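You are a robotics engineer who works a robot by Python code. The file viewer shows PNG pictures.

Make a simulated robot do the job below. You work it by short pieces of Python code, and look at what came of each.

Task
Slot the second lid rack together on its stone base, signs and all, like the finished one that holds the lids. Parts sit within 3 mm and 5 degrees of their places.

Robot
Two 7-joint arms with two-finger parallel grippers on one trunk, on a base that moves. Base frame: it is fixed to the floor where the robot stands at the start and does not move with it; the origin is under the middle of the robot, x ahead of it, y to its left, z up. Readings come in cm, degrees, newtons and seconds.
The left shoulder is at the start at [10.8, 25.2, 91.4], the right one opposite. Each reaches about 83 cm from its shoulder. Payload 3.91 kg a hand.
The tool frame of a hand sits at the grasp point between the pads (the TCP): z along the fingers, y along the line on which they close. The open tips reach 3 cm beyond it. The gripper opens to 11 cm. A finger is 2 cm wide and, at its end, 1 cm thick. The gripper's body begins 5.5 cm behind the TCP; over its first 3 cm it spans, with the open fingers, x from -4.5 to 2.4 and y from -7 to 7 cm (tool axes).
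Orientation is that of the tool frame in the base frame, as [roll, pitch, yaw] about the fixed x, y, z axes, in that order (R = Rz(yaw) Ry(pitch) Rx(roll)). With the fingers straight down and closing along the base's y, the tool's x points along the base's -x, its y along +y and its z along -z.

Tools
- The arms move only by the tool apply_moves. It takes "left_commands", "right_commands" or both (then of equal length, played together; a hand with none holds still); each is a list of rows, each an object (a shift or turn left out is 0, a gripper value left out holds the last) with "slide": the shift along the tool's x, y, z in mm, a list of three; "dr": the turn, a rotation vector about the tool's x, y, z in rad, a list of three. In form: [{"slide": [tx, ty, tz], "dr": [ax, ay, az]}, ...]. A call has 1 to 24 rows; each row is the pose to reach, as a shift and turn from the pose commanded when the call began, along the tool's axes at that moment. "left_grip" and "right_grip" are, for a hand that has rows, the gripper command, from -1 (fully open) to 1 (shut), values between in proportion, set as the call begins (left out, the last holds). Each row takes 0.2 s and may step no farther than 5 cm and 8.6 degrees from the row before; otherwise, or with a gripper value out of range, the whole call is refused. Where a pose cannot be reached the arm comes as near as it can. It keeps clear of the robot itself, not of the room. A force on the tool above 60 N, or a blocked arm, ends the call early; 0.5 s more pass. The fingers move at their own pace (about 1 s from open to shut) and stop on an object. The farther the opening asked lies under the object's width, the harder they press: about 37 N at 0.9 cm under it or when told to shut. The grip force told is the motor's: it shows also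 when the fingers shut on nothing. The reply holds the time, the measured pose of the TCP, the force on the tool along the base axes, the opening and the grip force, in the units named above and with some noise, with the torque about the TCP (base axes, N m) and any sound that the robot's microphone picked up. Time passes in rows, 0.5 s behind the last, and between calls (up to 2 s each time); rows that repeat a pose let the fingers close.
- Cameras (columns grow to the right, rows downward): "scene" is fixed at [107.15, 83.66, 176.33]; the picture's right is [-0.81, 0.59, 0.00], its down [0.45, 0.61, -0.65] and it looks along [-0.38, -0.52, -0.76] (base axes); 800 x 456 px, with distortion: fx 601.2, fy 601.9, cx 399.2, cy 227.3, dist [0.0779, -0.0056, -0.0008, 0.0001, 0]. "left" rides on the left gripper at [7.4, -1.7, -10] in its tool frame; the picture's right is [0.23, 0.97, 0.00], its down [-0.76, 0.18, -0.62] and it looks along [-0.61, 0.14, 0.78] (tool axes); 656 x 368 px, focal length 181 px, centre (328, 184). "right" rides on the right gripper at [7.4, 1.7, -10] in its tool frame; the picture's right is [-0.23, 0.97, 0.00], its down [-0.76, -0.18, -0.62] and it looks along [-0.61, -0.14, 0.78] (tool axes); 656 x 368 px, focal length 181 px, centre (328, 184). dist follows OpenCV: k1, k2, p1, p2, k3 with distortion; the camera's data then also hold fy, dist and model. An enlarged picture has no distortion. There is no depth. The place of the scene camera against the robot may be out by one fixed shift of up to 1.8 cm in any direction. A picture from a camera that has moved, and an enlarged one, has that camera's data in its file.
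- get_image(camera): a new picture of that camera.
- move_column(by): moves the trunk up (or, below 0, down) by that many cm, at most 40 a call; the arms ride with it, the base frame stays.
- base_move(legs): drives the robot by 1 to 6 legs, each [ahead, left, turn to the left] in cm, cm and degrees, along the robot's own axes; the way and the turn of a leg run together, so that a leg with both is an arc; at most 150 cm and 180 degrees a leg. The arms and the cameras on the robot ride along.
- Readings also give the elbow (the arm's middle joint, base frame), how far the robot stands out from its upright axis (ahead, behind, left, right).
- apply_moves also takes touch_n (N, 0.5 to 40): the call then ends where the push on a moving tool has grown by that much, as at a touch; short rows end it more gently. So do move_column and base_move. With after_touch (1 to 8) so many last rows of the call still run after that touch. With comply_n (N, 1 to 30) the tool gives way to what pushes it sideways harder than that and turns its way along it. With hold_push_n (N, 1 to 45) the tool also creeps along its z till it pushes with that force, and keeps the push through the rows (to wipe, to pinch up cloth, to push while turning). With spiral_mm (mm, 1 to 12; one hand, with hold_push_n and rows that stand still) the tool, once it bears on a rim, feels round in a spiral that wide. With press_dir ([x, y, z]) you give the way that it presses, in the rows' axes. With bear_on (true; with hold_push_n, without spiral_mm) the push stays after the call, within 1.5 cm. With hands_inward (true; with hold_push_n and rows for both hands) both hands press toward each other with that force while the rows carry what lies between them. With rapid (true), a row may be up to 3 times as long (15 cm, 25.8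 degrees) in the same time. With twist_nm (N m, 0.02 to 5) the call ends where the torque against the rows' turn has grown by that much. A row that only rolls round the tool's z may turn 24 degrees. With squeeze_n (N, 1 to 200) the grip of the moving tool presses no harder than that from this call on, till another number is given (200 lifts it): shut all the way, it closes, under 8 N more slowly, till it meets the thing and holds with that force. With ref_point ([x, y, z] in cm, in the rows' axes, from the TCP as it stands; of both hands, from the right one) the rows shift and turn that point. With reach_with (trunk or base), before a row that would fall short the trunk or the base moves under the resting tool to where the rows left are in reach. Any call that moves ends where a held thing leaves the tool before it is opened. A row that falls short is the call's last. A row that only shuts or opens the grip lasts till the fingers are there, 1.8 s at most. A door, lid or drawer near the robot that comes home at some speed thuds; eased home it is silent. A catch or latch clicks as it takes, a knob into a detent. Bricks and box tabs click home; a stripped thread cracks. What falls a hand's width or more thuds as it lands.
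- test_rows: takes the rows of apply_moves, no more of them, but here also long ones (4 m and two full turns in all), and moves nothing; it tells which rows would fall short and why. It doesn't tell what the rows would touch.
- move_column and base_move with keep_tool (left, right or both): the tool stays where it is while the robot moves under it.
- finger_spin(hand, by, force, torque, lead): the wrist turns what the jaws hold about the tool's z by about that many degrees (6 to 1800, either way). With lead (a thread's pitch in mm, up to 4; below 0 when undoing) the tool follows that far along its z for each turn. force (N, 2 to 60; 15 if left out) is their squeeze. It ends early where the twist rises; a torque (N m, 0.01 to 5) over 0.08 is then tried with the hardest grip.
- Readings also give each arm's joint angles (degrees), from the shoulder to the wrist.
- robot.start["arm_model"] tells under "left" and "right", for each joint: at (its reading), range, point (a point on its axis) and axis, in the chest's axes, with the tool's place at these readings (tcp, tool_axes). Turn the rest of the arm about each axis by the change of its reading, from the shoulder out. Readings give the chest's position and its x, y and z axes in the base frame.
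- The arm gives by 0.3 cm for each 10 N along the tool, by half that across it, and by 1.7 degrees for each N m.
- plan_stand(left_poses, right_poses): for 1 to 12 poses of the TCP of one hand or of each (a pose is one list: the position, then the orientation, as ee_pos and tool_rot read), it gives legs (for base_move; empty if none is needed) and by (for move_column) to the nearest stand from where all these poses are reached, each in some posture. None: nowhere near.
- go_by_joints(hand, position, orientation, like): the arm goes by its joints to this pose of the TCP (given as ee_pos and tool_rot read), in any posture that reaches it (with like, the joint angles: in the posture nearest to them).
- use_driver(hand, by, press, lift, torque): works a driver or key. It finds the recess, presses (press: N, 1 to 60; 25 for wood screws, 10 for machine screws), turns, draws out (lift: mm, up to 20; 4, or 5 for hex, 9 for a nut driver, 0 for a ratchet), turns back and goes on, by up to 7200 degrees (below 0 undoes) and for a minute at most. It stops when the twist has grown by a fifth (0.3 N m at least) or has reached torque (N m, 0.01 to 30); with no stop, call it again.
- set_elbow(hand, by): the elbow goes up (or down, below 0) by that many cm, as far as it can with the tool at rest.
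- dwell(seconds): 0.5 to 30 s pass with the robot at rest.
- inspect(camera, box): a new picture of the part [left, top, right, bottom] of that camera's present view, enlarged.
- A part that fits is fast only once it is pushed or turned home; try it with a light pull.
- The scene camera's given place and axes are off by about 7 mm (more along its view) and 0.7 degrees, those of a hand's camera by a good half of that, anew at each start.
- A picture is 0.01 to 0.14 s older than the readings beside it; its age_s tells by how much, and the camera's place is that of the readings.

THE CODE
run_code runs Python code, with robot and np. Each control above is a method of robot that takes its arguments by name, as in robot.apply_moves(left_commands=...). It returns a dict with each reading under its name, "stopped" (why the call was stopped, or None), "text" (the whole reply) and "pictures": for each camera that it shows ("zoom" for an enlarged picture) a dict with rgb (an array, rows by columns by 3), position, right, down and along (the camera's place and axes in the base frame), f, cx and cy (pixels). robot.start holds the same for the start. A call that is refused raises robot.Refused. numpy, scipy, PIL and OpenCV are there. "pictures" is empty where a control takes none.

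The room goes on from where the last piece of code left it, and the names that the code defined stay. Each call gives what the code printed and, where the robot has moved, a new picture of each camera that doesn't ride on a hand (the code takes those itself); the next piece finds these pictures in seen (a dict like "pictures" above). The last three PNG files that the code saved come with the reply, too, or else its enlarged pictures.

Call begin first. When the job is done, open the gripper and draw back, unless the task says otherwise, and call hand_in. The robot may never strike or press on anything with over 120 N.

Request:
begin()

```text
The code runs in /workdir/runs/start0.
time_s: 0.0
left_ee_pos: [43.25, 36.7, 103.4]
left_tool_rot: [-180.0, 0.0, -180.0]
left_contact_force: [-0.2, -0.4, -0.9]
left_moment: [0.03, 0.0, 0.04]
left_gripper_width: 11.03
left_grasp_force: 0.1
left_joint angles: [31.6, 129.8, 36.2, 98.8, 133.9, -102.9, 30.3]
left_elbow: [16.57, 49.8, 113.53]
right_ee_pos: [42.41, -8.19, 102.0]
right_tool_rot: [-179.9, 0.0, 180.0]
right_contact_force: [0.6, 0.2, 0.9]
right_moment: [0.03, 0.01, 0.0]
right_gripper_width: 11.01
right_grasp_force: 0.1
right_joint angles: [156.7, 22.3, -68.2, 98.2, -58.3, 115.2, -92.0]
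right_elbow: [38.85, -35.25, 106.57]
trunk travel left (down, up): [-17.5, 33.9]
robot x, y, heading: [-0.11, 0.03, -0.2]
stands out: [48.3, 32.4, 57.7, 42.4]
chest position: [9.16, -0.01, 92.69]
chest axes: [[0.761, 0.0, -0.6488], [0.0, 1.0, 0.0], [0.6488, 0.0, 0.761]]
at 0 s; pictures: scene
```

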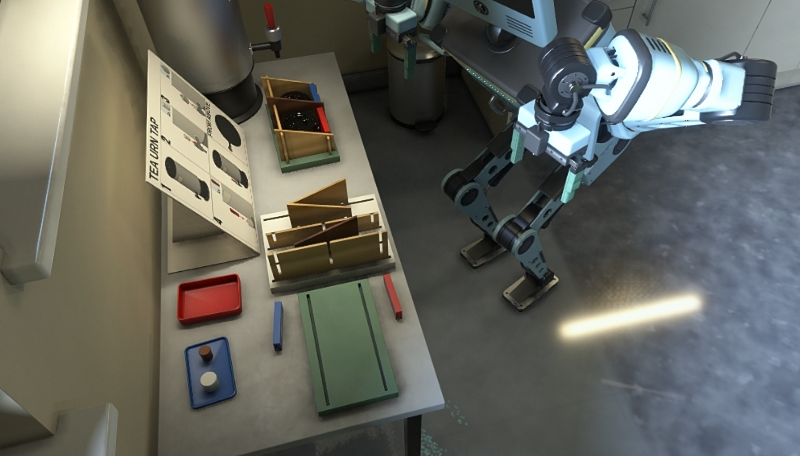

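```python
from PIL import Image
import cv2, json
print(robot.start.keys())
def save(p,name,scale=1):
    im=Image.fromarray(p['rgb'])
    if scale!=1: im=im.resize((int(im.width*scale),int(im.height*scale)),Image.LANCZOS)
    im.save(name)
r=robot.inspect(camera='scene',box=[240,60,380,185]); print(r['pictures']['zoom']['rgb'].shape); z1=r['pictures']['zoom']; save(z1,'z1.png')
r=robot.inspect(camera='scene',box=[250,170,420,310]); z2=r['pictures']['zoom']; save(z2,'z2.png')
r=robot.inspect(camera='scene',box=[250,260,430,430]); z3=r['pictures']['zoom']; save(z3,'z3.png')
print({k:v for k,v in z3.items() if k!='rgb'})
print(robot.start['arm_model'])
```

```text
dict_keys(['stopped', 'text', 'time_s', 'left_ee_pos', 'left_tool_rot', 'left_contact_force', 'left_moment', 'left_gripper_width', 'left_grasp_force', 'left_joint angles', 'left_elbow', 'right_ee_pos', 'right_tool_rot', 'right_contact_force', 'right_moment', 'right_gripper_width', 'right_grasp_force', 'right_joint angles', 'right_elbow', 'trunk travel left (down, up)', 'robot x, y, heading', 'stands out', 'chest position', 'chest axes', 'pictures', 'arm_model'])
(454, 800, 3)
{'position': array([107.15,  83.66, 176.33]), 'right': array([-0.8063,  0.5915,  0.    ]), 'down': array([ 0.451 ,  0.6148, -0.647 ]), 'along': array([-0.3827, -0.5217, -0.7625]), 'f': 1622.6, 'cx': 558.8, 'cy': -87.9, 'age_s': 0.03}
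{'left': {'at': [31.62, 129.85, 36.23, 98.8, 133.85, -102.92, 30.33], 'range': [[-66.0, 170.0], [-23.0, 147.0], [-147.0, 147.0], [2.0, 144.0], [-164.0, 164.0], [-115.0, 115.0], [-172.0, 172.0]], 'point': [[2.0, 18.2, 0.0], [2.0, 25.2, 0.0], [-1.35, 32.87, 5.45], [-7.83, 49.61, 20.59], [-3.76, 46.88, 29.62], [6.59, 36.61, 44.58], [10.16, 36.61, 40.4]], 'axis': [[0.0, -1.0, 0.0], [0.8515, 0.0, 0.5243], [0.336, -0.7677, -0.5456], [0.8279, 0.5169, -0.2175], [-0.4951, 0.4916, -0.7163], [-0.3837, -0.8635, -0.3274], [-0.649, 0.0, 0.7608]], 'slides': [False, False, False, False, False, False, False], 'tcp': [18.92, 36.62, 30.13], 'tool_axes': [[-0.7608, -0.0007, -0.649], [-0.0005, 1.0, -0.0004], [0.649, 0.0, -0.7608]]}, 'right': {'at': [156.74, 22.34, -68.22, 98.2, -58.33, 115.16, -92.05], 'range': [[-66.0, 170.0], [-23.0, 147.0], [-147.0, 147.0], [2.0, 144.0], [-164.0, 164.0], [-115.0, 115.0], [-172.0, 172.0]], 'point': [[2.0, -18.2, 0.0], [2.0, -25.2, 0.0], [5.65, -29.0, 8.48], [13.55, -35.28, 29.69], [12.08, -27.15, 35.81], [6.83, -8.25, 43.01], [10.4, -8.25, 38.82]], 'axis': [[0.0, -1.0, 0.0], [0.9187, 0.0, -0.395], [0.3653, -0.3802, 0.8497], [-0.9088, -0.3432, 0.2372], [-0.2515, 0.9044, 0.3448], [-0.7604, 0.0358, -0.6485], [0.6489, 0.0004, -0.7609]], 'slides': [False, False, False, False, False, False, False], 'tcp': [19.16, -8.25, 28.55], 'tool_axes': [[-0.7609, 0.0001, -0.6489], [-0.0002, 1.0, 0.0003], [0.6489, 0.0004, -0.7609]]}}
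at 0 s; pictures: z1.png, z2.png, z3.png
```

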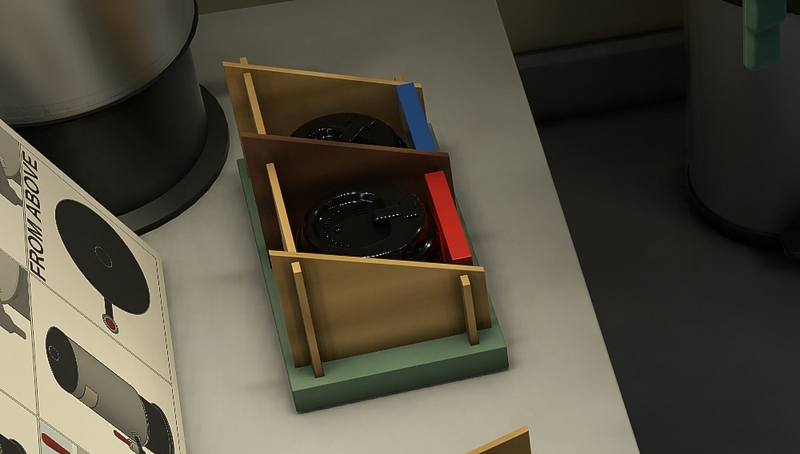

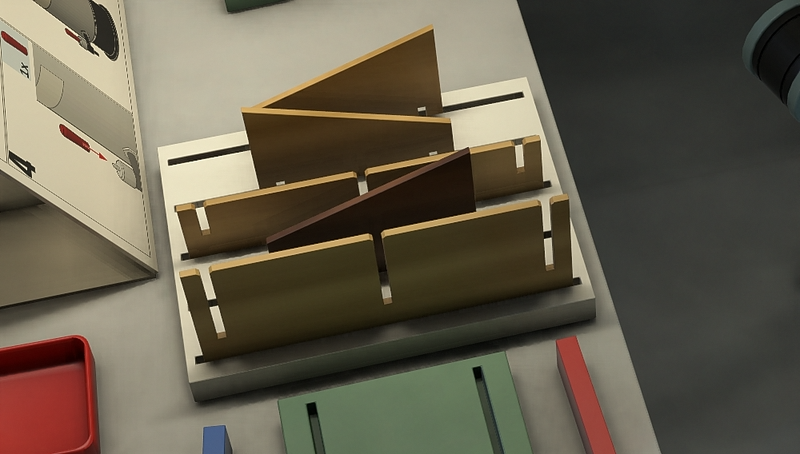

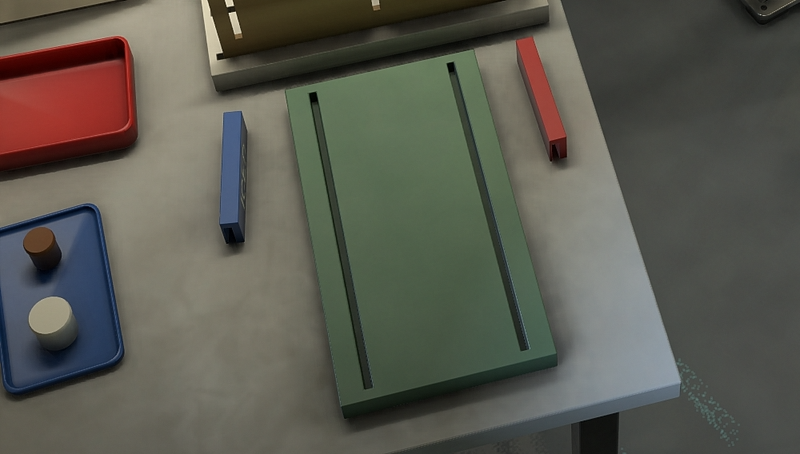

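```python
L0=robot.get_image(camera='left')['pictures']['left']; R0=robot.get_image(camera='right')['pictures']['right']
save(L0,'l.png',2); save(R0,'r.png',2)
print({k:v for k,v in L0.items() if k!='rgb'})
print({k:v for k,v in R0.items() if k!='rgb'})
S0=robot.start['pictures']['scene']
print({k:v for k,v in S0.items() if k!='rgb'})
save(S0,'s.png',2)
```

```text
{'position': array([ 35.87,  34.93, 113.44]), 'right': array([-2.276e-01,  9.738e-01, -4.000e-04]), 'down': array([0.7621, 0.1783, 0.6224]), 'along': array([ 0.6061,  0.1413, -0.7827]), 'f': 181.4, 'cx': 328.0, 'cy': 184.0, 'age_s': 0.046}
{'position': array([ 35.07,  -6.58, 112.13]), 'right': array([2.272e-01, 9.738e-01, 7.000e-04]), 'down': array([ 0.761 , -0.178 ,  0.6239]), 'along': array([ 0.6077, -0.1412, -0.7816]), 'f': 181.4, 'cx': 328.0, 'cy': 184.0, 'age_s': 0.02}
{'position': array([107.15,  83.66, 176.33]), 'right': array([-0.8063,  0.5915,  0.    ]), 'down': array([ 0.451 ,  0.6148, -0.647 ]), 'along': array([-0.3827, -0.5217, -0.7625]), 'f': 601.2, 'cx': 399.2, 'cy': 227.3, 'fy': 601.9, 'dist': array([ 0.0779, -0.0056, -0.0008,  0.0001,  0.    ]), 'model': 'radial', 'age_s': 0.03}
at 0 s; pictures: l.png, r.png, s.png
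```

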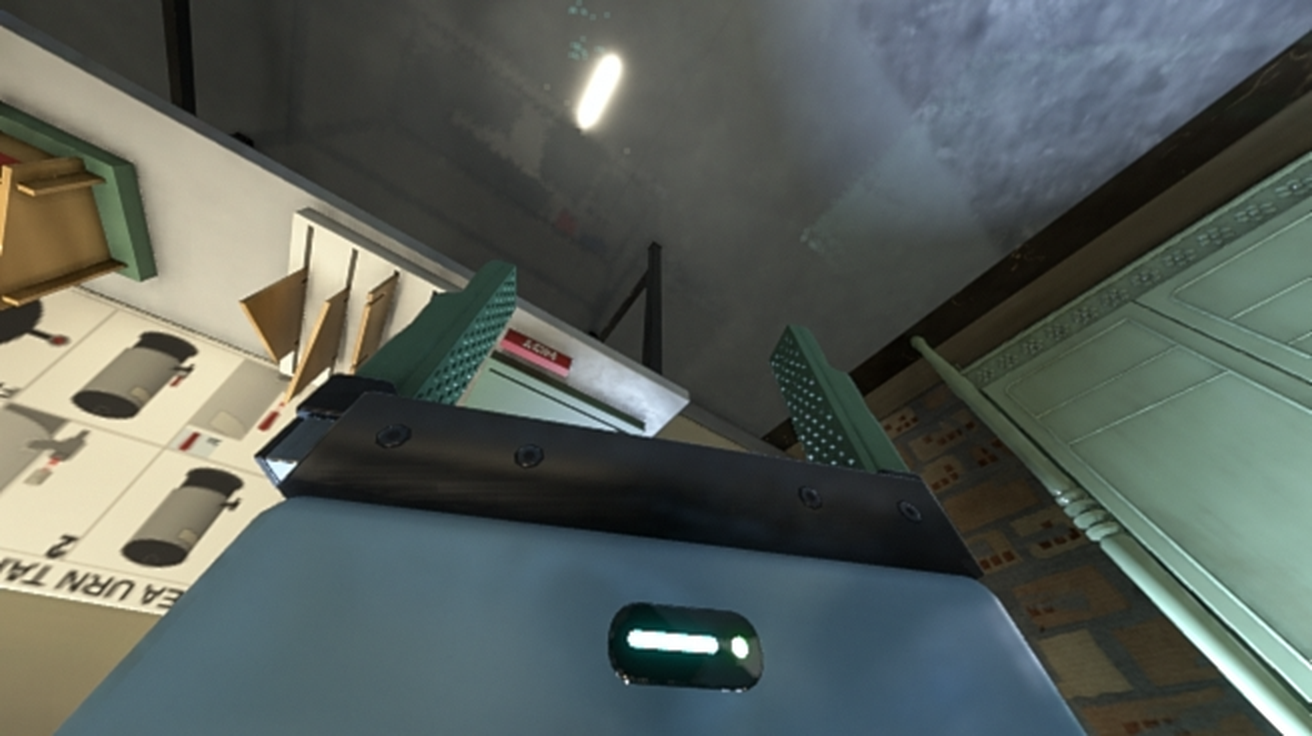

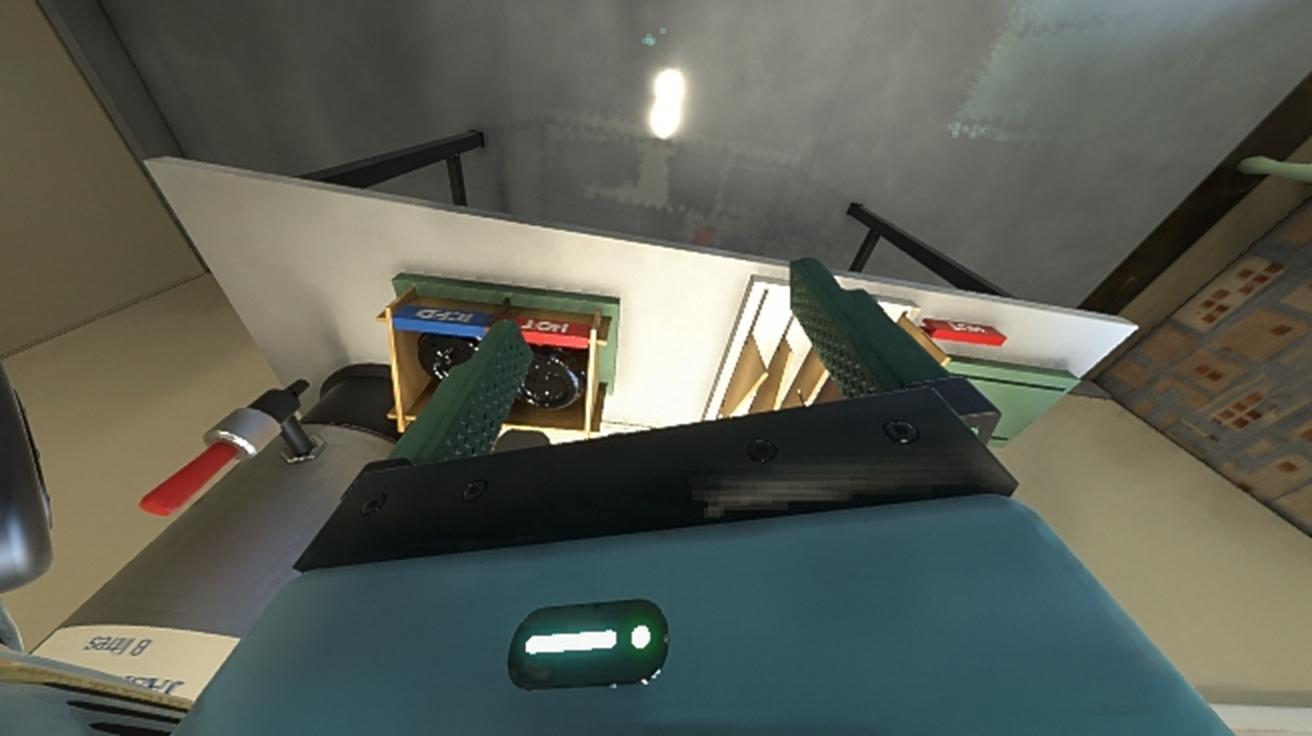

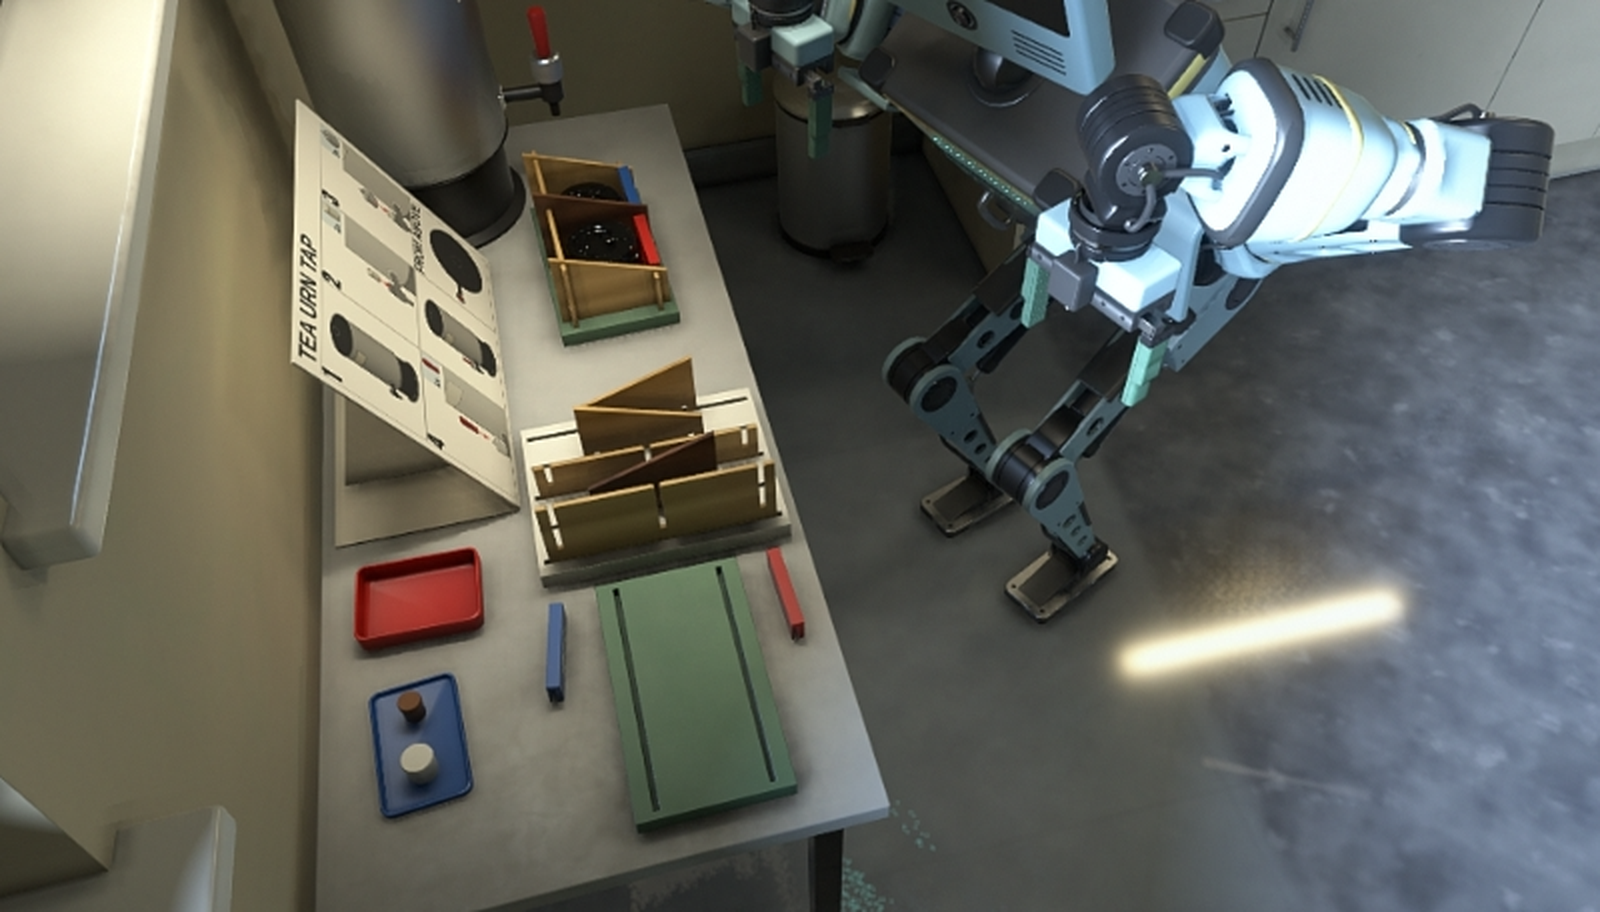

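```python
from scipy.spatial.transform import Rotation as Rot
np.set_printoptions(precision=2,suppress=True,linewidth=150)
def camR(p): 
    M=np.array([p['right'],p['down'],p['along']]).T
    U,_,Vt=np.linalg.svd(M); return U@Vt
def ray(p,u,v):
    if 'dist' in p:
        K=np.array([[p['f'],0,p['cx']],[0,p['fy'],p['cy']],[0,0,1]])
        x,y=cv2.undistortPoints(np.array([[[u,v]]],float),K,np.array(p['dist'],float))[0,0]
    else:
        x,y=(u-p['cx'])/p['f'],(v-p['cy'])/p['f']
    d=camR(p)@np.array([x,y,1]); return np.array(p['position'],float),d/np.linalg.norm(d)
def proj(p,X):
    X=np.atleast_2d(np.array(X,float)); c=(X-p['position'])@camR(p)
    if 'dist' in p:
        K=np.array([[p['f'],0,p['cx']],[0,p['fy'],p['cy']],[0,0,1]])
        return cv2.projectPoints(c,np.zeros(3),np.zeros(3),K,np.array(p['dist'],float))[0][:,0]
    return np.c_[p['cx']+p['f']*c[:,0]/c[:,2],p['cy']+p['f']*c[:,1]/c[:,2]]
def onz(p,u,v,z):
    o,d=ray(p,u,v); return o+d*(z-o[2])/d[2]
def tri(*obs):
    A=np.zeros((3,3));b=np.zeros(3);rs=[]
    for p,u,v in obs:
        o,d=ray(p,u,v);M=np.eye(3)-np.outer(d,d);A+=M;b+=M@o;rs.append((o,M))
    X=np.linalg.solve(A,b); return X,np.array([np.linalg.norm(M@(X-o)) for o,M in rs])
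print(tri((S0,444,404),(R0,569,162.5),(L0,344.5,199)))
print(tri((S0,334,52),(R0,71.5,79.5)))
print(tri((S0,375,194.5),(R0,376,138),(L0,147,105.5)))
print(tri((S0,339,154),(R0,309,149),(L0,66,82)))
```

```text
(array([73.48, 49.73, 71.15]), array([1.16, 0.78, 0.62]))
(array([ 29.76, -55.29,  72.17]), array([0.53, 0.53]))
(array([54.51,  0.71, 73.34]), array([0.98, 0.64, 0.52]))
(array([ 53.85, -15.12,  72.9 ]), array([0.61, 0.55, 0.84]))
at 0 s; pictures: none, as the robot has not moved
```

```python
th=np.radians(-22.6)
U=np.array([np.cos(th),np.sin(th),0]);V=np.array([-np.sin(th),np.cos(th),0]);Z=np.array([0,0,1.])
def uv(X): return np.array([X@U,X@V,X[2]])
for n,(p,u,v,z) in dict(tc=(S0,444,404,71.5),tr=(S0,334,52,71.5),
 b1=(z3,286,90,73.5),b2=(z3,474,49,73.5),b3=(z3,557,353,73.5),b4=(z3,342,405,73.5),
 g1a=(z3,313,93,73.5),g1b=(z3,368,388,73.5),g2a=(z3,451,62,73.5),g2b=(z3,525,350,73.5),
 reda=(z3,525,39,74),redb=(z3,557,139,74),blua=(z3,233,112,74),blub=(z3,230,224,74),
 s1=(z2,158,147,73.5),s2=(z2,527,78,73.5),s3=(z2,595,296,73.5),s4=(z2,189,382,73.5),
 f1=(z1,293,391,73.5),f2=(z1,507,346,73.5),f3=(z1,237,160,73.5),
 poster=(S0,259,254,71.5),wall=(S0,160,400,71.5)).items():
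    X=onz(p,u,v,z);print(n,X,uv(X))
```

```text
tc [72.9  50.76 71.5 ] [47.79 74.88 71.5 ]
tr [ 29.52 -55.3   71.5 ] [ 48.51 -39.71  71.5 ]
b1 [82.76 15.34 73.5 ] [70.51 45.97 73.5 ]
b2 [69.08 20.64 73.5 ] [55.84 45.6  73.5 ]
b3 [78.74 44.72 73.5 ] [55.5  71.55 73.5 ]
b4 [92.36 39.27 73.5 ] [70.17 71.75 73.5 ]
g1a [81.24 16.79 73.5 ] [68.55 46.72 73.5 ]
g1b [90.35 39.29 73.5 ] [68.31 70.99 73.5 ]
g2a [71.2  20.61 73.5 ] [57.81 46.39 73.5 ]
g2b [80.35 43.27 73.5 ] [57.56 70.83 73.5 ]
reda [65.54 22.5  74.  ] [51.86 45.96 74.  ]
redb [68.91 31.31 74.  ] [51.59 55.39 74.  ]
blua [87.07 15.05 74.  ] [74.6  47.35 74.  ]
blub [91.85 23.27 74.  ] [75.85 56.78 74.  ]
s1 [78.85 -8.24 73.5 ] [75.96 22.7  73.5 ]
s2 [54.17  1.6  73.5 ] [49.4 22.3 73.5]
s3 [61.82 20.49 73.5 ] [49.2  42.67 73.5 ]
s4 [86.66 10.75 73.5 ] [75.87 43.23 73.5 ]
f1 [ 67.55 -19.1   73.5 ] [69.7   8.32 73.5 ]
f2 [ 53.65 -14.35  73.5 ] [55.04  7.37 73.5 ]
f3 [ 58.92 -43.12  73.5 ] [ 70.96 -17.17  73.5 ]
poster [83.89 -0.07 71.5 ] [77.48 32.18 71.5 ]
wall [113.8   19.38  71.5 ] [97.62 61.62 71.5 ]
at 0 s; pictures: none, as the robot has not moved
```

```python
for n,o in dict(taptop=((S0,268.5,5),(R0,75,251.5)),nozzle=((S0,277.5,56),(R0,151.5,191.5)),
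  crossTall=((S0,345.5,179),(L0,120,151)),
  posterbase=((S0,246,130),(L0,36,144))).items():
    X,e=tri(*o);print(n,X,uv(X),e)
for z in (95,100,105,110):
    print(z,uv(onz(S0,146,180,z)),uv(onz(S0,148.5,50,z)))
print(robot.start['text'])
```

```text
taptop [ 50.53 -48.29  97.06] [ 65.21 -25.16  97.06] [0.4 0.4]
nozzle [ 50.95 -47.92  83.05] [ 65.45 -24.66  83.05] [0.45 0.45]
crossTall [61.03  0.53 82.28] [56.14 23.94 82.28] [0.44 0.44]
posterbase [ 70.11 -29.99  75.73] [76.26 -0.75 75.73] [2.62 2.62]
95 [93.82 28.89 95.  ] [ 93.98 -14.28  95.  ]
100 [ 92.16  34.4  100.  ] [ 92.31  -6.12 100.  ]
105 [ 90.49  39.9  105.  ] [ 90.64   2.04 105.  ]
110 [ 88.83  45.4  110.  ] [ 88.97  10.2  110.  ]
time_s: 0.0
left_ee_pos: [43.25, 36.7, 103.4]
left_tool_rot: [-180.0, 0.0, -180.0]
left_contact_force: [-0.2, -0.4, -0.9]
left_moment: [0.03, 0.0, 0.04]
left_gripper_width: 11.03
left_grasp_force: 0.1
left_joint angles: [31.6, 129.8, 36.2, 98.8, 133.9, -102.9, 30.3]
left_elbow: [16.57, 49.8, 113.53]
right_ee_pos: [42.41, -8.19, 102.0]
right_tool_rot: [-179.9, 0.0, 180.0]
right_contact_force: [0.6, 0.2, 0.9]
right_moment: [0.03, 0.01, 0.0]
right_gripper_width: 11.01
right_grasp_force: 0.1
right_joint angles: [156.7, 22.3, -68.2, 98.2, -58.3, 115.2, -92.0]
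right_elbow: [38.85, -35.25, 106.57]
trunk travel left (down, up): [-17.5, 33.9]
robot x, y, heading: [-0.11, 0.03, -0.2]
stands out: [48.3, 32.4, 57.7, 42.4]
chest position: [9.16, -0.01, 92.69]
chest axes: [[0.761, 0.0, -0.6488], [0.0, 1.0, 0.0], [0.6488, 0.0, 0.761]]
at 0 s; pictures: none, as the robot has not moved
```

```python
state={}
def upd(r):
    global last
    last=r; return r
def show(r,keys=None):
    print(r['text'])
r=upd(robot.base_move(legs=[[0,0,-22.4],[0,15,0]]))
show(r)
```

```text
time_s: 3.4
left_ee_pos: [59.48, 31.29, 103.28]
left_tool_rot: [-180.0, 0.0, 157.8]
left_contact_force: [-0.8, 0.5, -0.1]
left_moment: [0.0, -0.01, 0.01]
left_gripper_width: 11.03
left_grasp_force: 0.1
left_joint angles: [31.6, 129.9, 36.2, 98.8, 133.8, -102.9, 30.3]
left_elbow: [40.05, 53.22, 113.55]
right_ee_pos: [41.77, -9.96, 101.96]
right_tool_rot: [180.0, -0.1, 157.8]
right_contact_force: [-0.4, -0.1, -0.7]
right_moment: [-0.02, 0.02, -0.01]
right_gripper_width: 11.01
right_grasp_force: 0.1
right_joint angles: [156.7, 22.3, -68.2, 98.2, -58.3, 115.2, -92.0]
right_elbow: [28.22, -33.17, 106.66]
trunk travel left (down, up): [-17.5, 33.9]
robot x, y, heading: [5.88, 13.38, -22.2]
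stands out: [48.3, 32.4, 57.7, 42.4]
chest position: [14.17, 10.27, 92.55]
chest axes: [[0.7044, -0.2877, -0.6488], [0.378, 0.9258, -0.0002], [0.6008, -0.2451, 0.7609]]
at 3 s; pictures: scene
```

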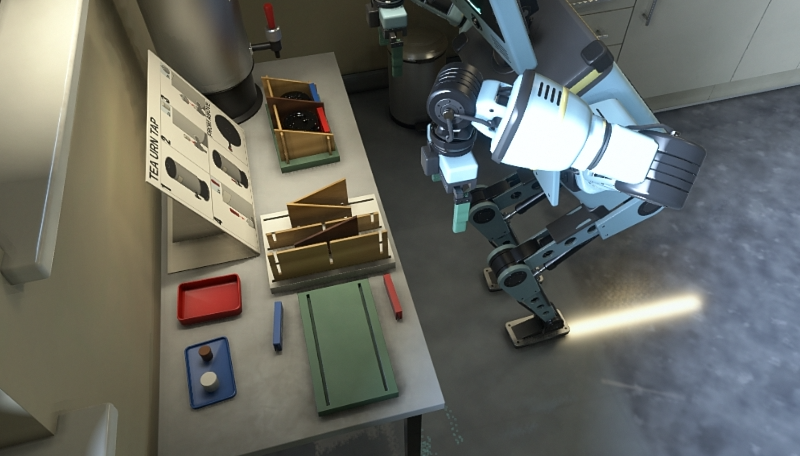

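```python
T=np.array([U,V,Z]).T   # table->base
D0=np.diag([-1.,1,-1])
def Rt(yaw=0,tilt=0,roll=0):
    # in table frame; tilt>0: fingers point more along tool -x (forward)
    return Rot.from_euler('z',yaw,degrees=True).as_matrix()@Rot.from_euler('y',-tilt,degrees=True).as_matrix()@Rot.from_euler('x',roll,degrees=True).as_matrix()@D0
def pose(h,r=None):
    r=r or last
    return T.T@np.array(r[h+'_ee_pos']), T.T@Rot.from_euler('xyz',r[h+'_tool_rot'],degrees=True).as_matrix()
def ang(R):
    return Rot.from_matrix(R@D0).as_euler('xyz',degrees=True)
def st(h,r=None):
    r=r or last
    p,R=pose(h,r)
    print(h,'p',p,'rpy',ang(R),'F',T.T@np.array(r[h+'_contact_force']),'M',T.T@np.array(r[h+'_moment']),'w',r[h+'_gripper_width'],'g',r[h+'_grasp_force'],'stop',r['stopped'])
cmd={h:pose(h) for h in('left','right')}
def mkrows(h,wps,step=3.0,astep=7.0,hold=0):
    p0,R0_=cmd[h]; rows=[]; pa,Ra=p0,R0_
    for p,R in wps:
        p=np.array(p,float); R=Ra if R is None else R
        rv=Rot.from_matrix(Ra.T@R).as_rotvec()
        n=max(1,int(np.ceil(max(np.linalg.norm(p-pa)/step,np.degrees(np.linalg.norm(rv))/astep))))
        for i in range(1,n+1):
            rows.append((pa+(p-pa)*i/n, Ra@Rot.from_rotvec(rv*i/n).as_matrix()))
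        pa,Ra=p,R
    rows+= [rows[-1]]*hold
    return rows
def rel(h,rows):
    p0,R0_=cmd[h]
    return [dict(slide=[float(x) for x in R0_.T@(p-p0)*10],dr=[float(x) for x in Rot.from_matrix(R0_.T@R).as_rotvec()]) for p,R in rows]
def path(h,wps,step=3.0,astep=7.0,hold=0,grip=None,quiet=False,**kw):
    rows=mkrows(h,wps,step,astep,hold)
    while rows:
        ch,rows=rows[:24],rows[24:]
        a={h+'_commands':rel(h,ch)}
        if grip is not None: a[h+'_grip']=grip
        r=upd(robot.apply_moves(**a,**kw))
        if r['stopped']:
            cmd[h]=pose(h); print('STOP',r['stopped']); break
        cmd[h]=ch[-1]
        e=np.linalg.norm(pose(h)[0]-cmd[h][0])
        if e>0.6:
            print('OFF by',e, r['text'][-400:]); cmd[h]=pose(h); break
    if not quiet: st(h)
    return r
def go(h,p,R=None,**kw): return path(h,[(p,R)],**kw)
def test(h,wps):
    rows=[(np.array(p,float),R) for p,R in wps]
    print(robot.test_rows(**{h+'_commands':rel(h,rows)})['text'])
def totab(p):
    q=dict(p)
    for k in('position','right','down','along'): q[k]=T.T@np.array(p[k],float)
    return q
shots={}
def snap(h,name,box=None,scale=None,sv=True):
    if box is None:
        r=robot.get_image(camera=h); p=r['pictures'][h]
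    else:
        r=robot.inspect(camera=h,box=[int(b) for b in box]); p=r['pictures']['zoom']
    q=totab(p); q['cam']=h; q['box']=box
    if h!='scene': q['tool']=pose(h, r if h+'_ee_pos' in r else last)
    shots[name]=q
    if sv: save(q,name+'.png',scale or (2 if box is None else 1))
    return q
st('left');st('right')
test('right',[([52,-5,100],Rt(0))])
r=robot.get_image(camera='right'); print(r.keys())
```

```text
left p [ 42.89  51.75 103.28] rpy [-0.   0.   0.4] F [-0.93  0.15 -0.1 ] M [ 0.   -0.01  0.01] w 11.03 g 0.1 stop None
right p [ 42.39   6.86 101.96] rpy [0.  0.1 0.4] F [-0.33 -0.25 -0.7 ] M [-0.03  0.01 -0.01] w 11.01 g 0.1 stop None
every row is in reach
dict_keys(['stopped', 'text', 'taken', 'pictures'])
at 3 s; pictures: scene
```

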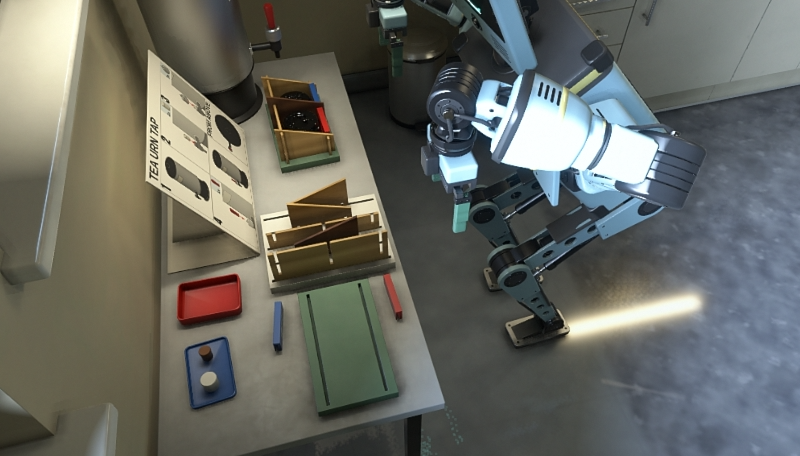

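```python
go('right',[48,-4,92],Rt(0,10),hold=2)
snap('right','m1')
snap('right','m1z',box=[190,40,470,200])
print(last['right_joint angles'])
```

```text
right p [47.77 -3.99 91.91] rpy [  0.1 -10.1   0. ] F [ 0.25 -0.33 -0.3 ] M [ 0.01 -0.03 -0.01] w 11.01 g 0.0 stop None
[147.8, 44.6, -74.6, 115.5, -76.2, 106.1, -106.0]
at 5 s; pictures: scene, m1.png, m1z.png
```

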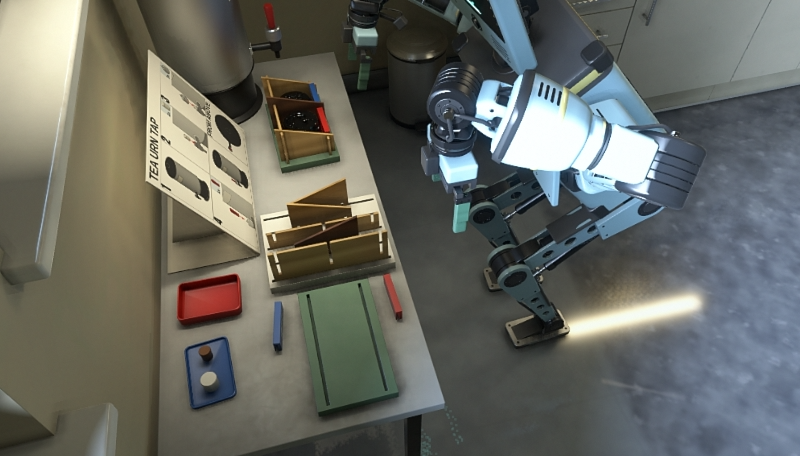

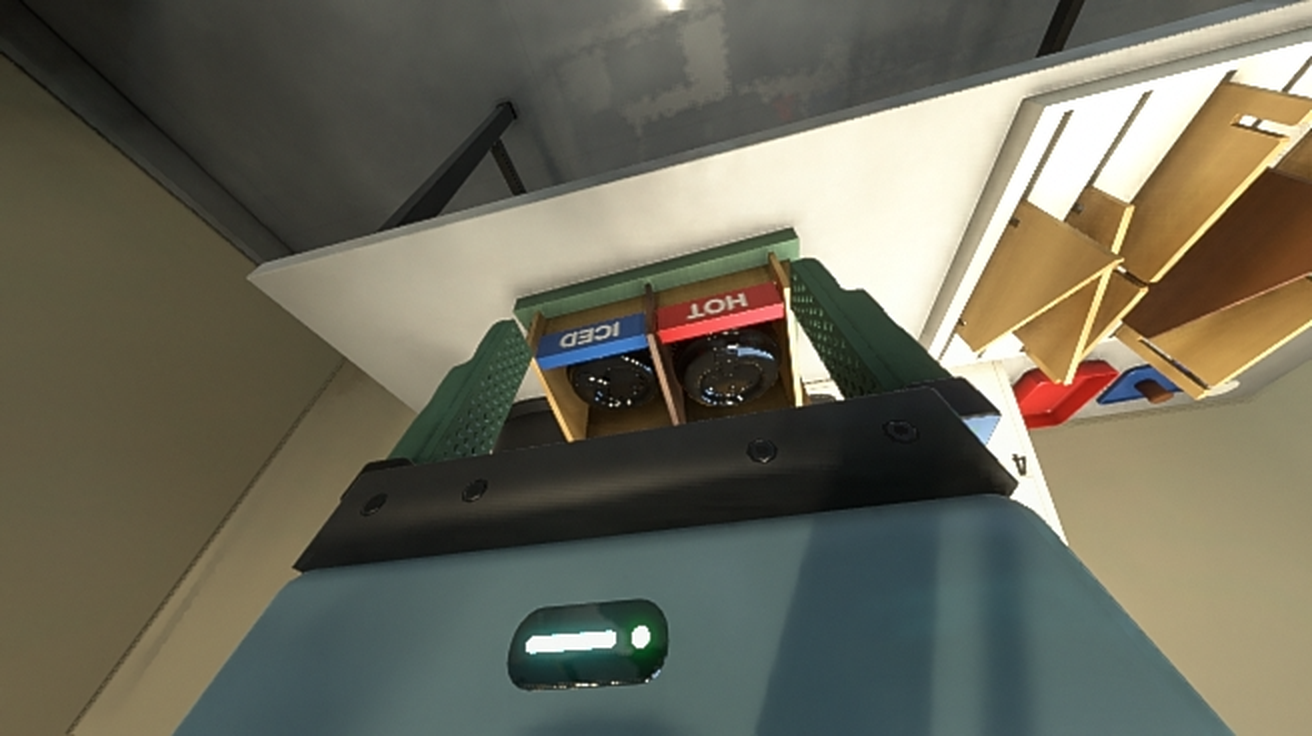

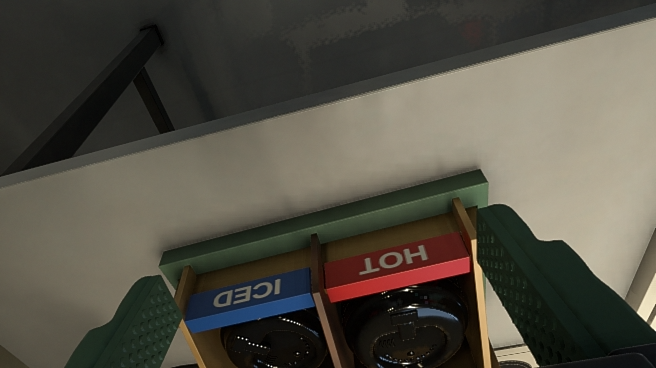

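```python
import time
def hires(h,name,box,k=4,sv=True):
    W,H=(800,456) if h=='scene' else (656,368)
    l,t,r_,b=box
    tw,th_=int(W/k),int(H/k)
    nx=int(np.ceil((r_-l)/(tw-3)));ny=int(np.ceil((b-t)/(th_-3)))
    base=None;out=None
    for j in range(ny):
        for i in range(nx):
            x0=min(max(0,l-1+i*(tw-3)),W-tw);y0=min(max(0,t-1+j*(th_-3)),H-th_)
            p=robot.inspect(camera=h,box=[x0,y0,x0+tw,y0+th_])['pictures']['zoom']
            if base is None:
                f0,cx0,cy0=(601.2,399.2,227.3) if h=='scene' else (181.4,328.,184.)
                base=dict(position=p['position'],right=p['right'],down=p['down'],along=p['along'],f=f0*k,cx=(cx0-l)*k,cy=(cy0-t)*k)
                out=np.zeros(((b-t)*k,(r_-l)*k,3),np.float32);wt=np.zeros(out.shape[:2],np.float32);poss=[]
            poss.append(p['position'])
            s=base['f']/p['f']
            # continuous coords (pixel edges at integers)
            M=np.array([[s,0,base['cx']-s*p['cx']+0.5*s-0.5],[0,s,base['cy']-s*p['cy']+0.5*s-0.5]])
            im=cv2.warpAffine(p['rgb'].astype(np.float32),M,(out.shape[1],out.shape[0]),flags=cv2.INTER_CUBIC,borderMode=cv2.BORDER_REPLICATE)
            m=np.zeros(p['rgb'].shape[:2],np.float32);m[1:-1,1:-1]=1
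            m=cv2.warpAffine(m,M,(out.shape[1],out.shape[0]))
            out+=im*m[...,None];wt+=m
    base['rgb']=np.clip(out/np.maximum(wt,1e-3)[...,None],0,255).astype(np.uint8)
    base['position']=np.mean(poss,0)
    q=totab(base);q['cam']=h
    if h!='scene': q['tool']=pose(h)
    shots[name]=q
    if sv: save(q,name+'.png')
    return q
t0=time.time()
q=hires('right','m1h',[245,105,415,225],6)
print(time.time()-t0)
print({k:v for k,v in shots['m1z'].items() if k!='rgb'})
```

```text
4.5352623462677
{'position': array([ 38.8 ,  -2.25, 100.56]), 'right': array([0.22, 0.97, 0.04]), 'down': array([ 0.64, -0.18,  0.75]), 'along': array([ 0.73, -0.14, -0.66]), 'f': 417.2, 'cx': 323.4, 'cy': 331.2, 'age_s': 0.033, 'cam': 'right', 'box': [190, 40, 470, 200], 'tool': (array([47.77, -3.99, 91.91]), array([[-0.98, -0.  ,  0.18],
       [-0.  ,  1.  ,  0.  ],
       [-0.18,  0.  , -0.98]]))}
at 5 s; pictures: m1h.png
```

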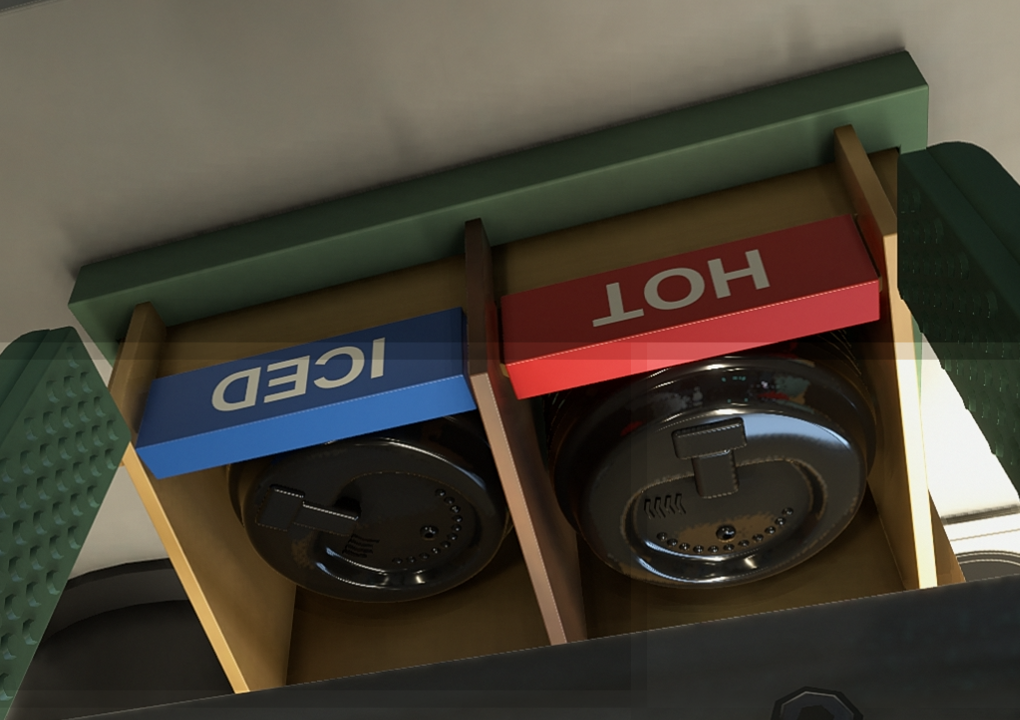

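```python
test('right',[([60,-2,93],Rt(0,-10))])
go('right',[60,-2,93],Rt(0,-10),hold=2)
snap('right','m2')
print(last['right_joint angles'],uv(np.array(last['right_elbow'])))
```

```text
every row is in reach
right p [59.94 -1.92 93.02] rpy [ 0.  10.   0.1] F [-0.1  0.5  0.4] M [-0.02  0.04 -0.03] w 11.01 g 0.1 stop None
[149.8, 24.0, -87.3, 66.7, -69.6, 113.4, -132.0] [ 40.31 -20.86 102.71]
at 7 s; pictures: scene, m2.png
```

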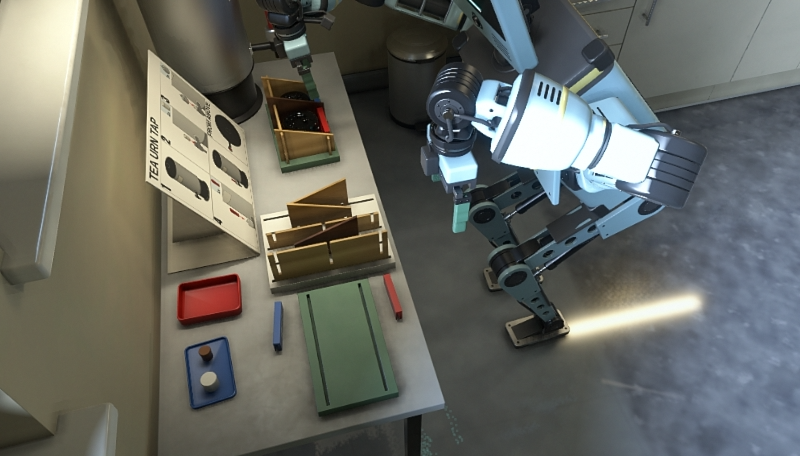

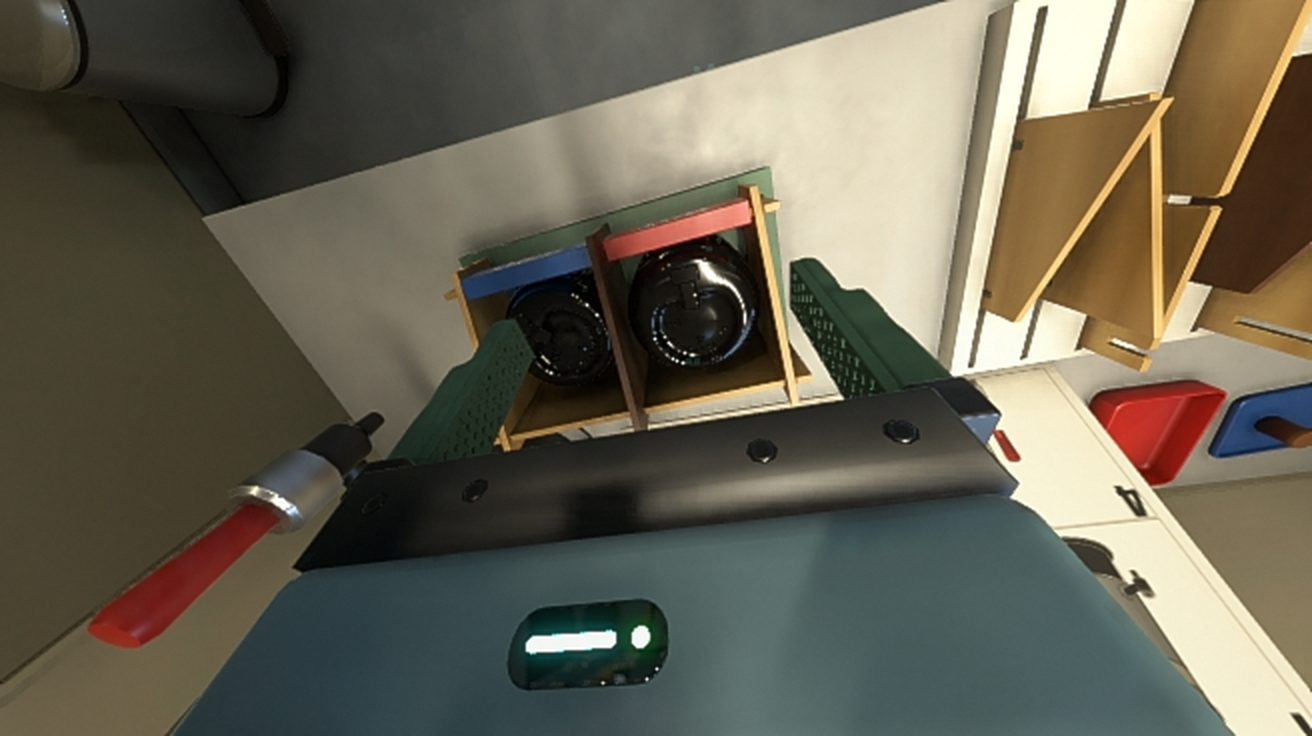

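```python
q=hires('right','m2h',[215,75,415,230],6)
q=hires('scene','ms',[250,65,350,180],6)
```

```text
at 7 s; pictures: m2h.png, ms.png
```

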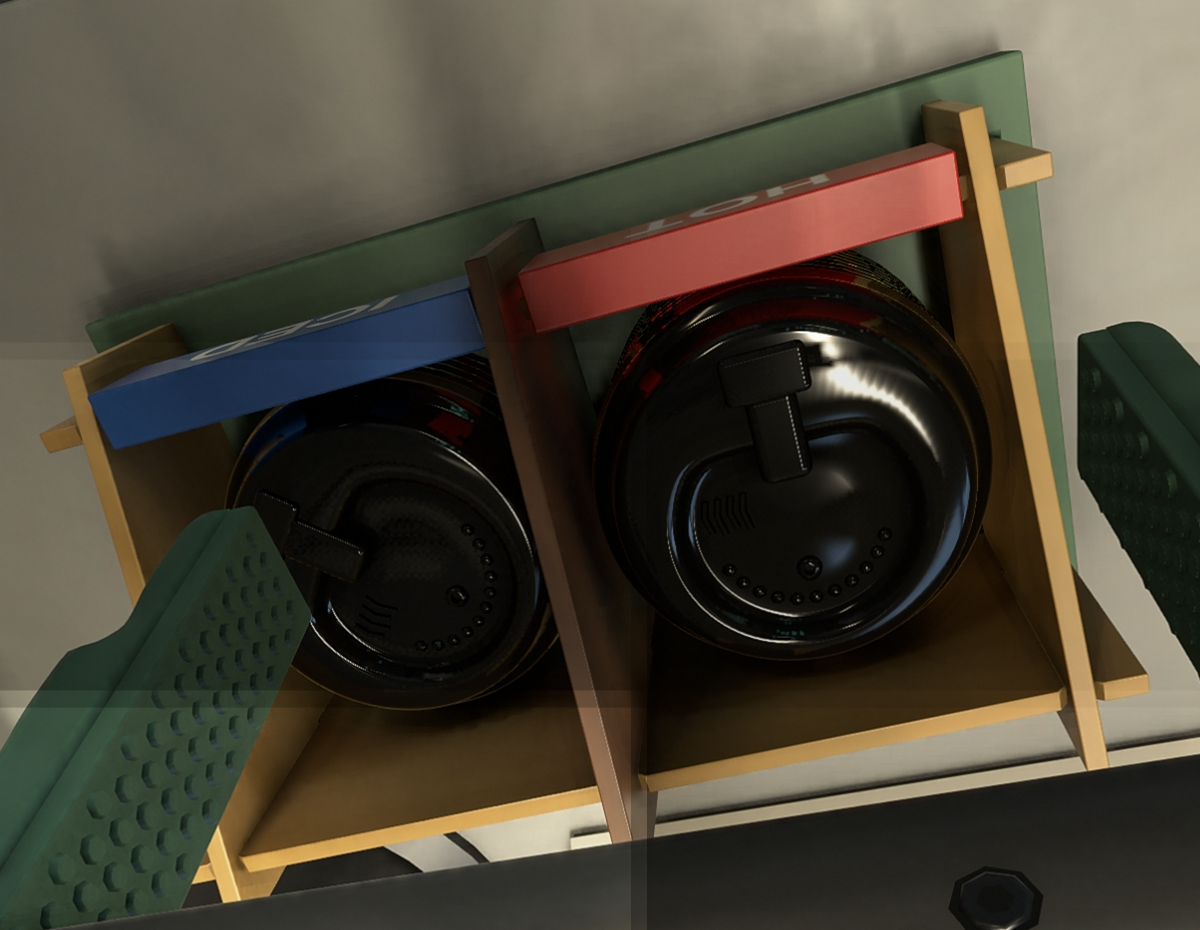

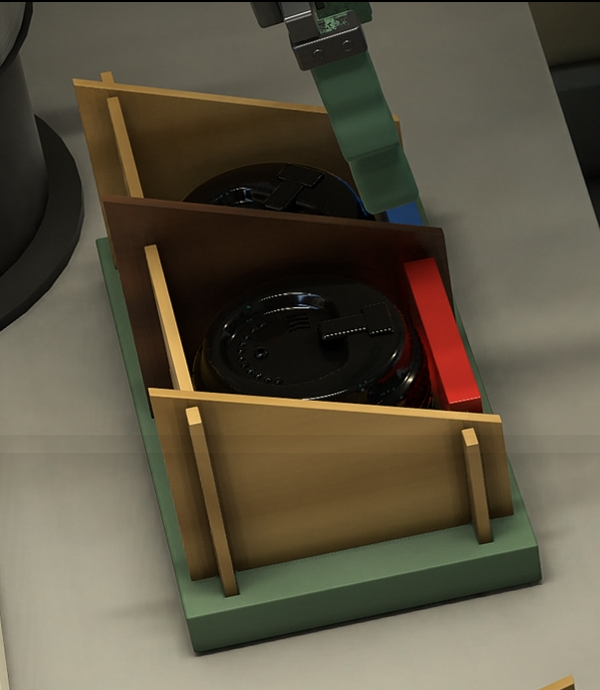

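```python
A,B=shots['m1h'],shots['m2h']
for n,(a,b) in dict(baseFL=((928,87),(1021,51)),baseFR=((69,304),(86,325)),
 hotFL=((879,280),(955,151)),hotBL=((879,319),(962,217)),hotFR=((505,364),(520,273)),hotBR=((518,399),(536,333)),
 iceFL=((467,374),(469,289)),iceFR=((136,446),(89,396)),iceBR=((157,478),(113,448)),
 darkTR=((469,375),(466,262)),darkTL=((490,372),(487,257)),darkBL=((481,219),(534,218)),
 endTR=((883,236),(959,112)),endBR=((835,128),(922,104)),endBL=((852,124),(941,100)),end2BL=((150,302),(172,324))).items():
    X,e=tri((A,*a),(B,*b));print(n,X,e)
```

```text
baseFL [56.11  6.72 74.03] [0.1 0.1]
baseFR [ 57.06 -18.82  73.94] [0.1 0.1]
hotFL [57.3   3.94 79.86] [0.11 0.11]
hotBL [58.58  3.96 79.87] [0.09 0.09]
hotFR [57.65 -5.43 79.8 ] [0.15 0.15]
hotBR [58.93 -5.4  79.85] [0.11 0.11]
iceFL [57.71 -6.53 79.84] [0.08 0.08]
iceFR [ 58.09 -16.01  79.69] [0.09 0.09]
iceBR [ 59.33 -15.97  79.81] [0.1 0.1]
darkTR [57.09 -6.29 80.56] [0.13 0.13]
darkTL [57.09 -5.78 80.61] [0.09 0.09]
darkBL [57.13 -5.81 74.09] [0.11 0.11]
endTR [56.69  4.24 79.01] [0.11 0.11]
endBR [56.72  4.28 74.06] [0.1 0.1]
endBL [56.74  4.75 74.02] [0.11 0.11]
end2BL [ 57.55 -16.38  74.03] [0.09 0.09]
at 7 s; pictures: none, as the robot has not moved
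```

```python
for u_,v_ in[(1300,170),(1100,280),(915,345),(770,440)]:
    print(uv(onz(L0,u_/2,v_/2,0)))
print('legs',uv(onz(L0,655/2,245/2,0)),uv(onz(R0,853/2,207/2,0)))
go('right',[52,10,98],Rt(0,0),hold=1)
snap('left','l1')
snap('right','r1')
```

```text
[-69.04 203.03   0.  ]
[-24.49 197.29   0.  ]
[ 26.3  172.07   0.  ]
[ 96.72 168.06   0.  ]
legs [52.98 69.56  0.  ] [54.39 69.08  0.  ]
right p [51.77 10.09 97.98] rpy [-0.2 -0.1  0.1] F [-0.55 -0.23  0.2 ] M [0.04 0.04 0.03] w 11.01 g 0.0 stop None
at 9 s; pictures: scene, l1.png, r1.png
```

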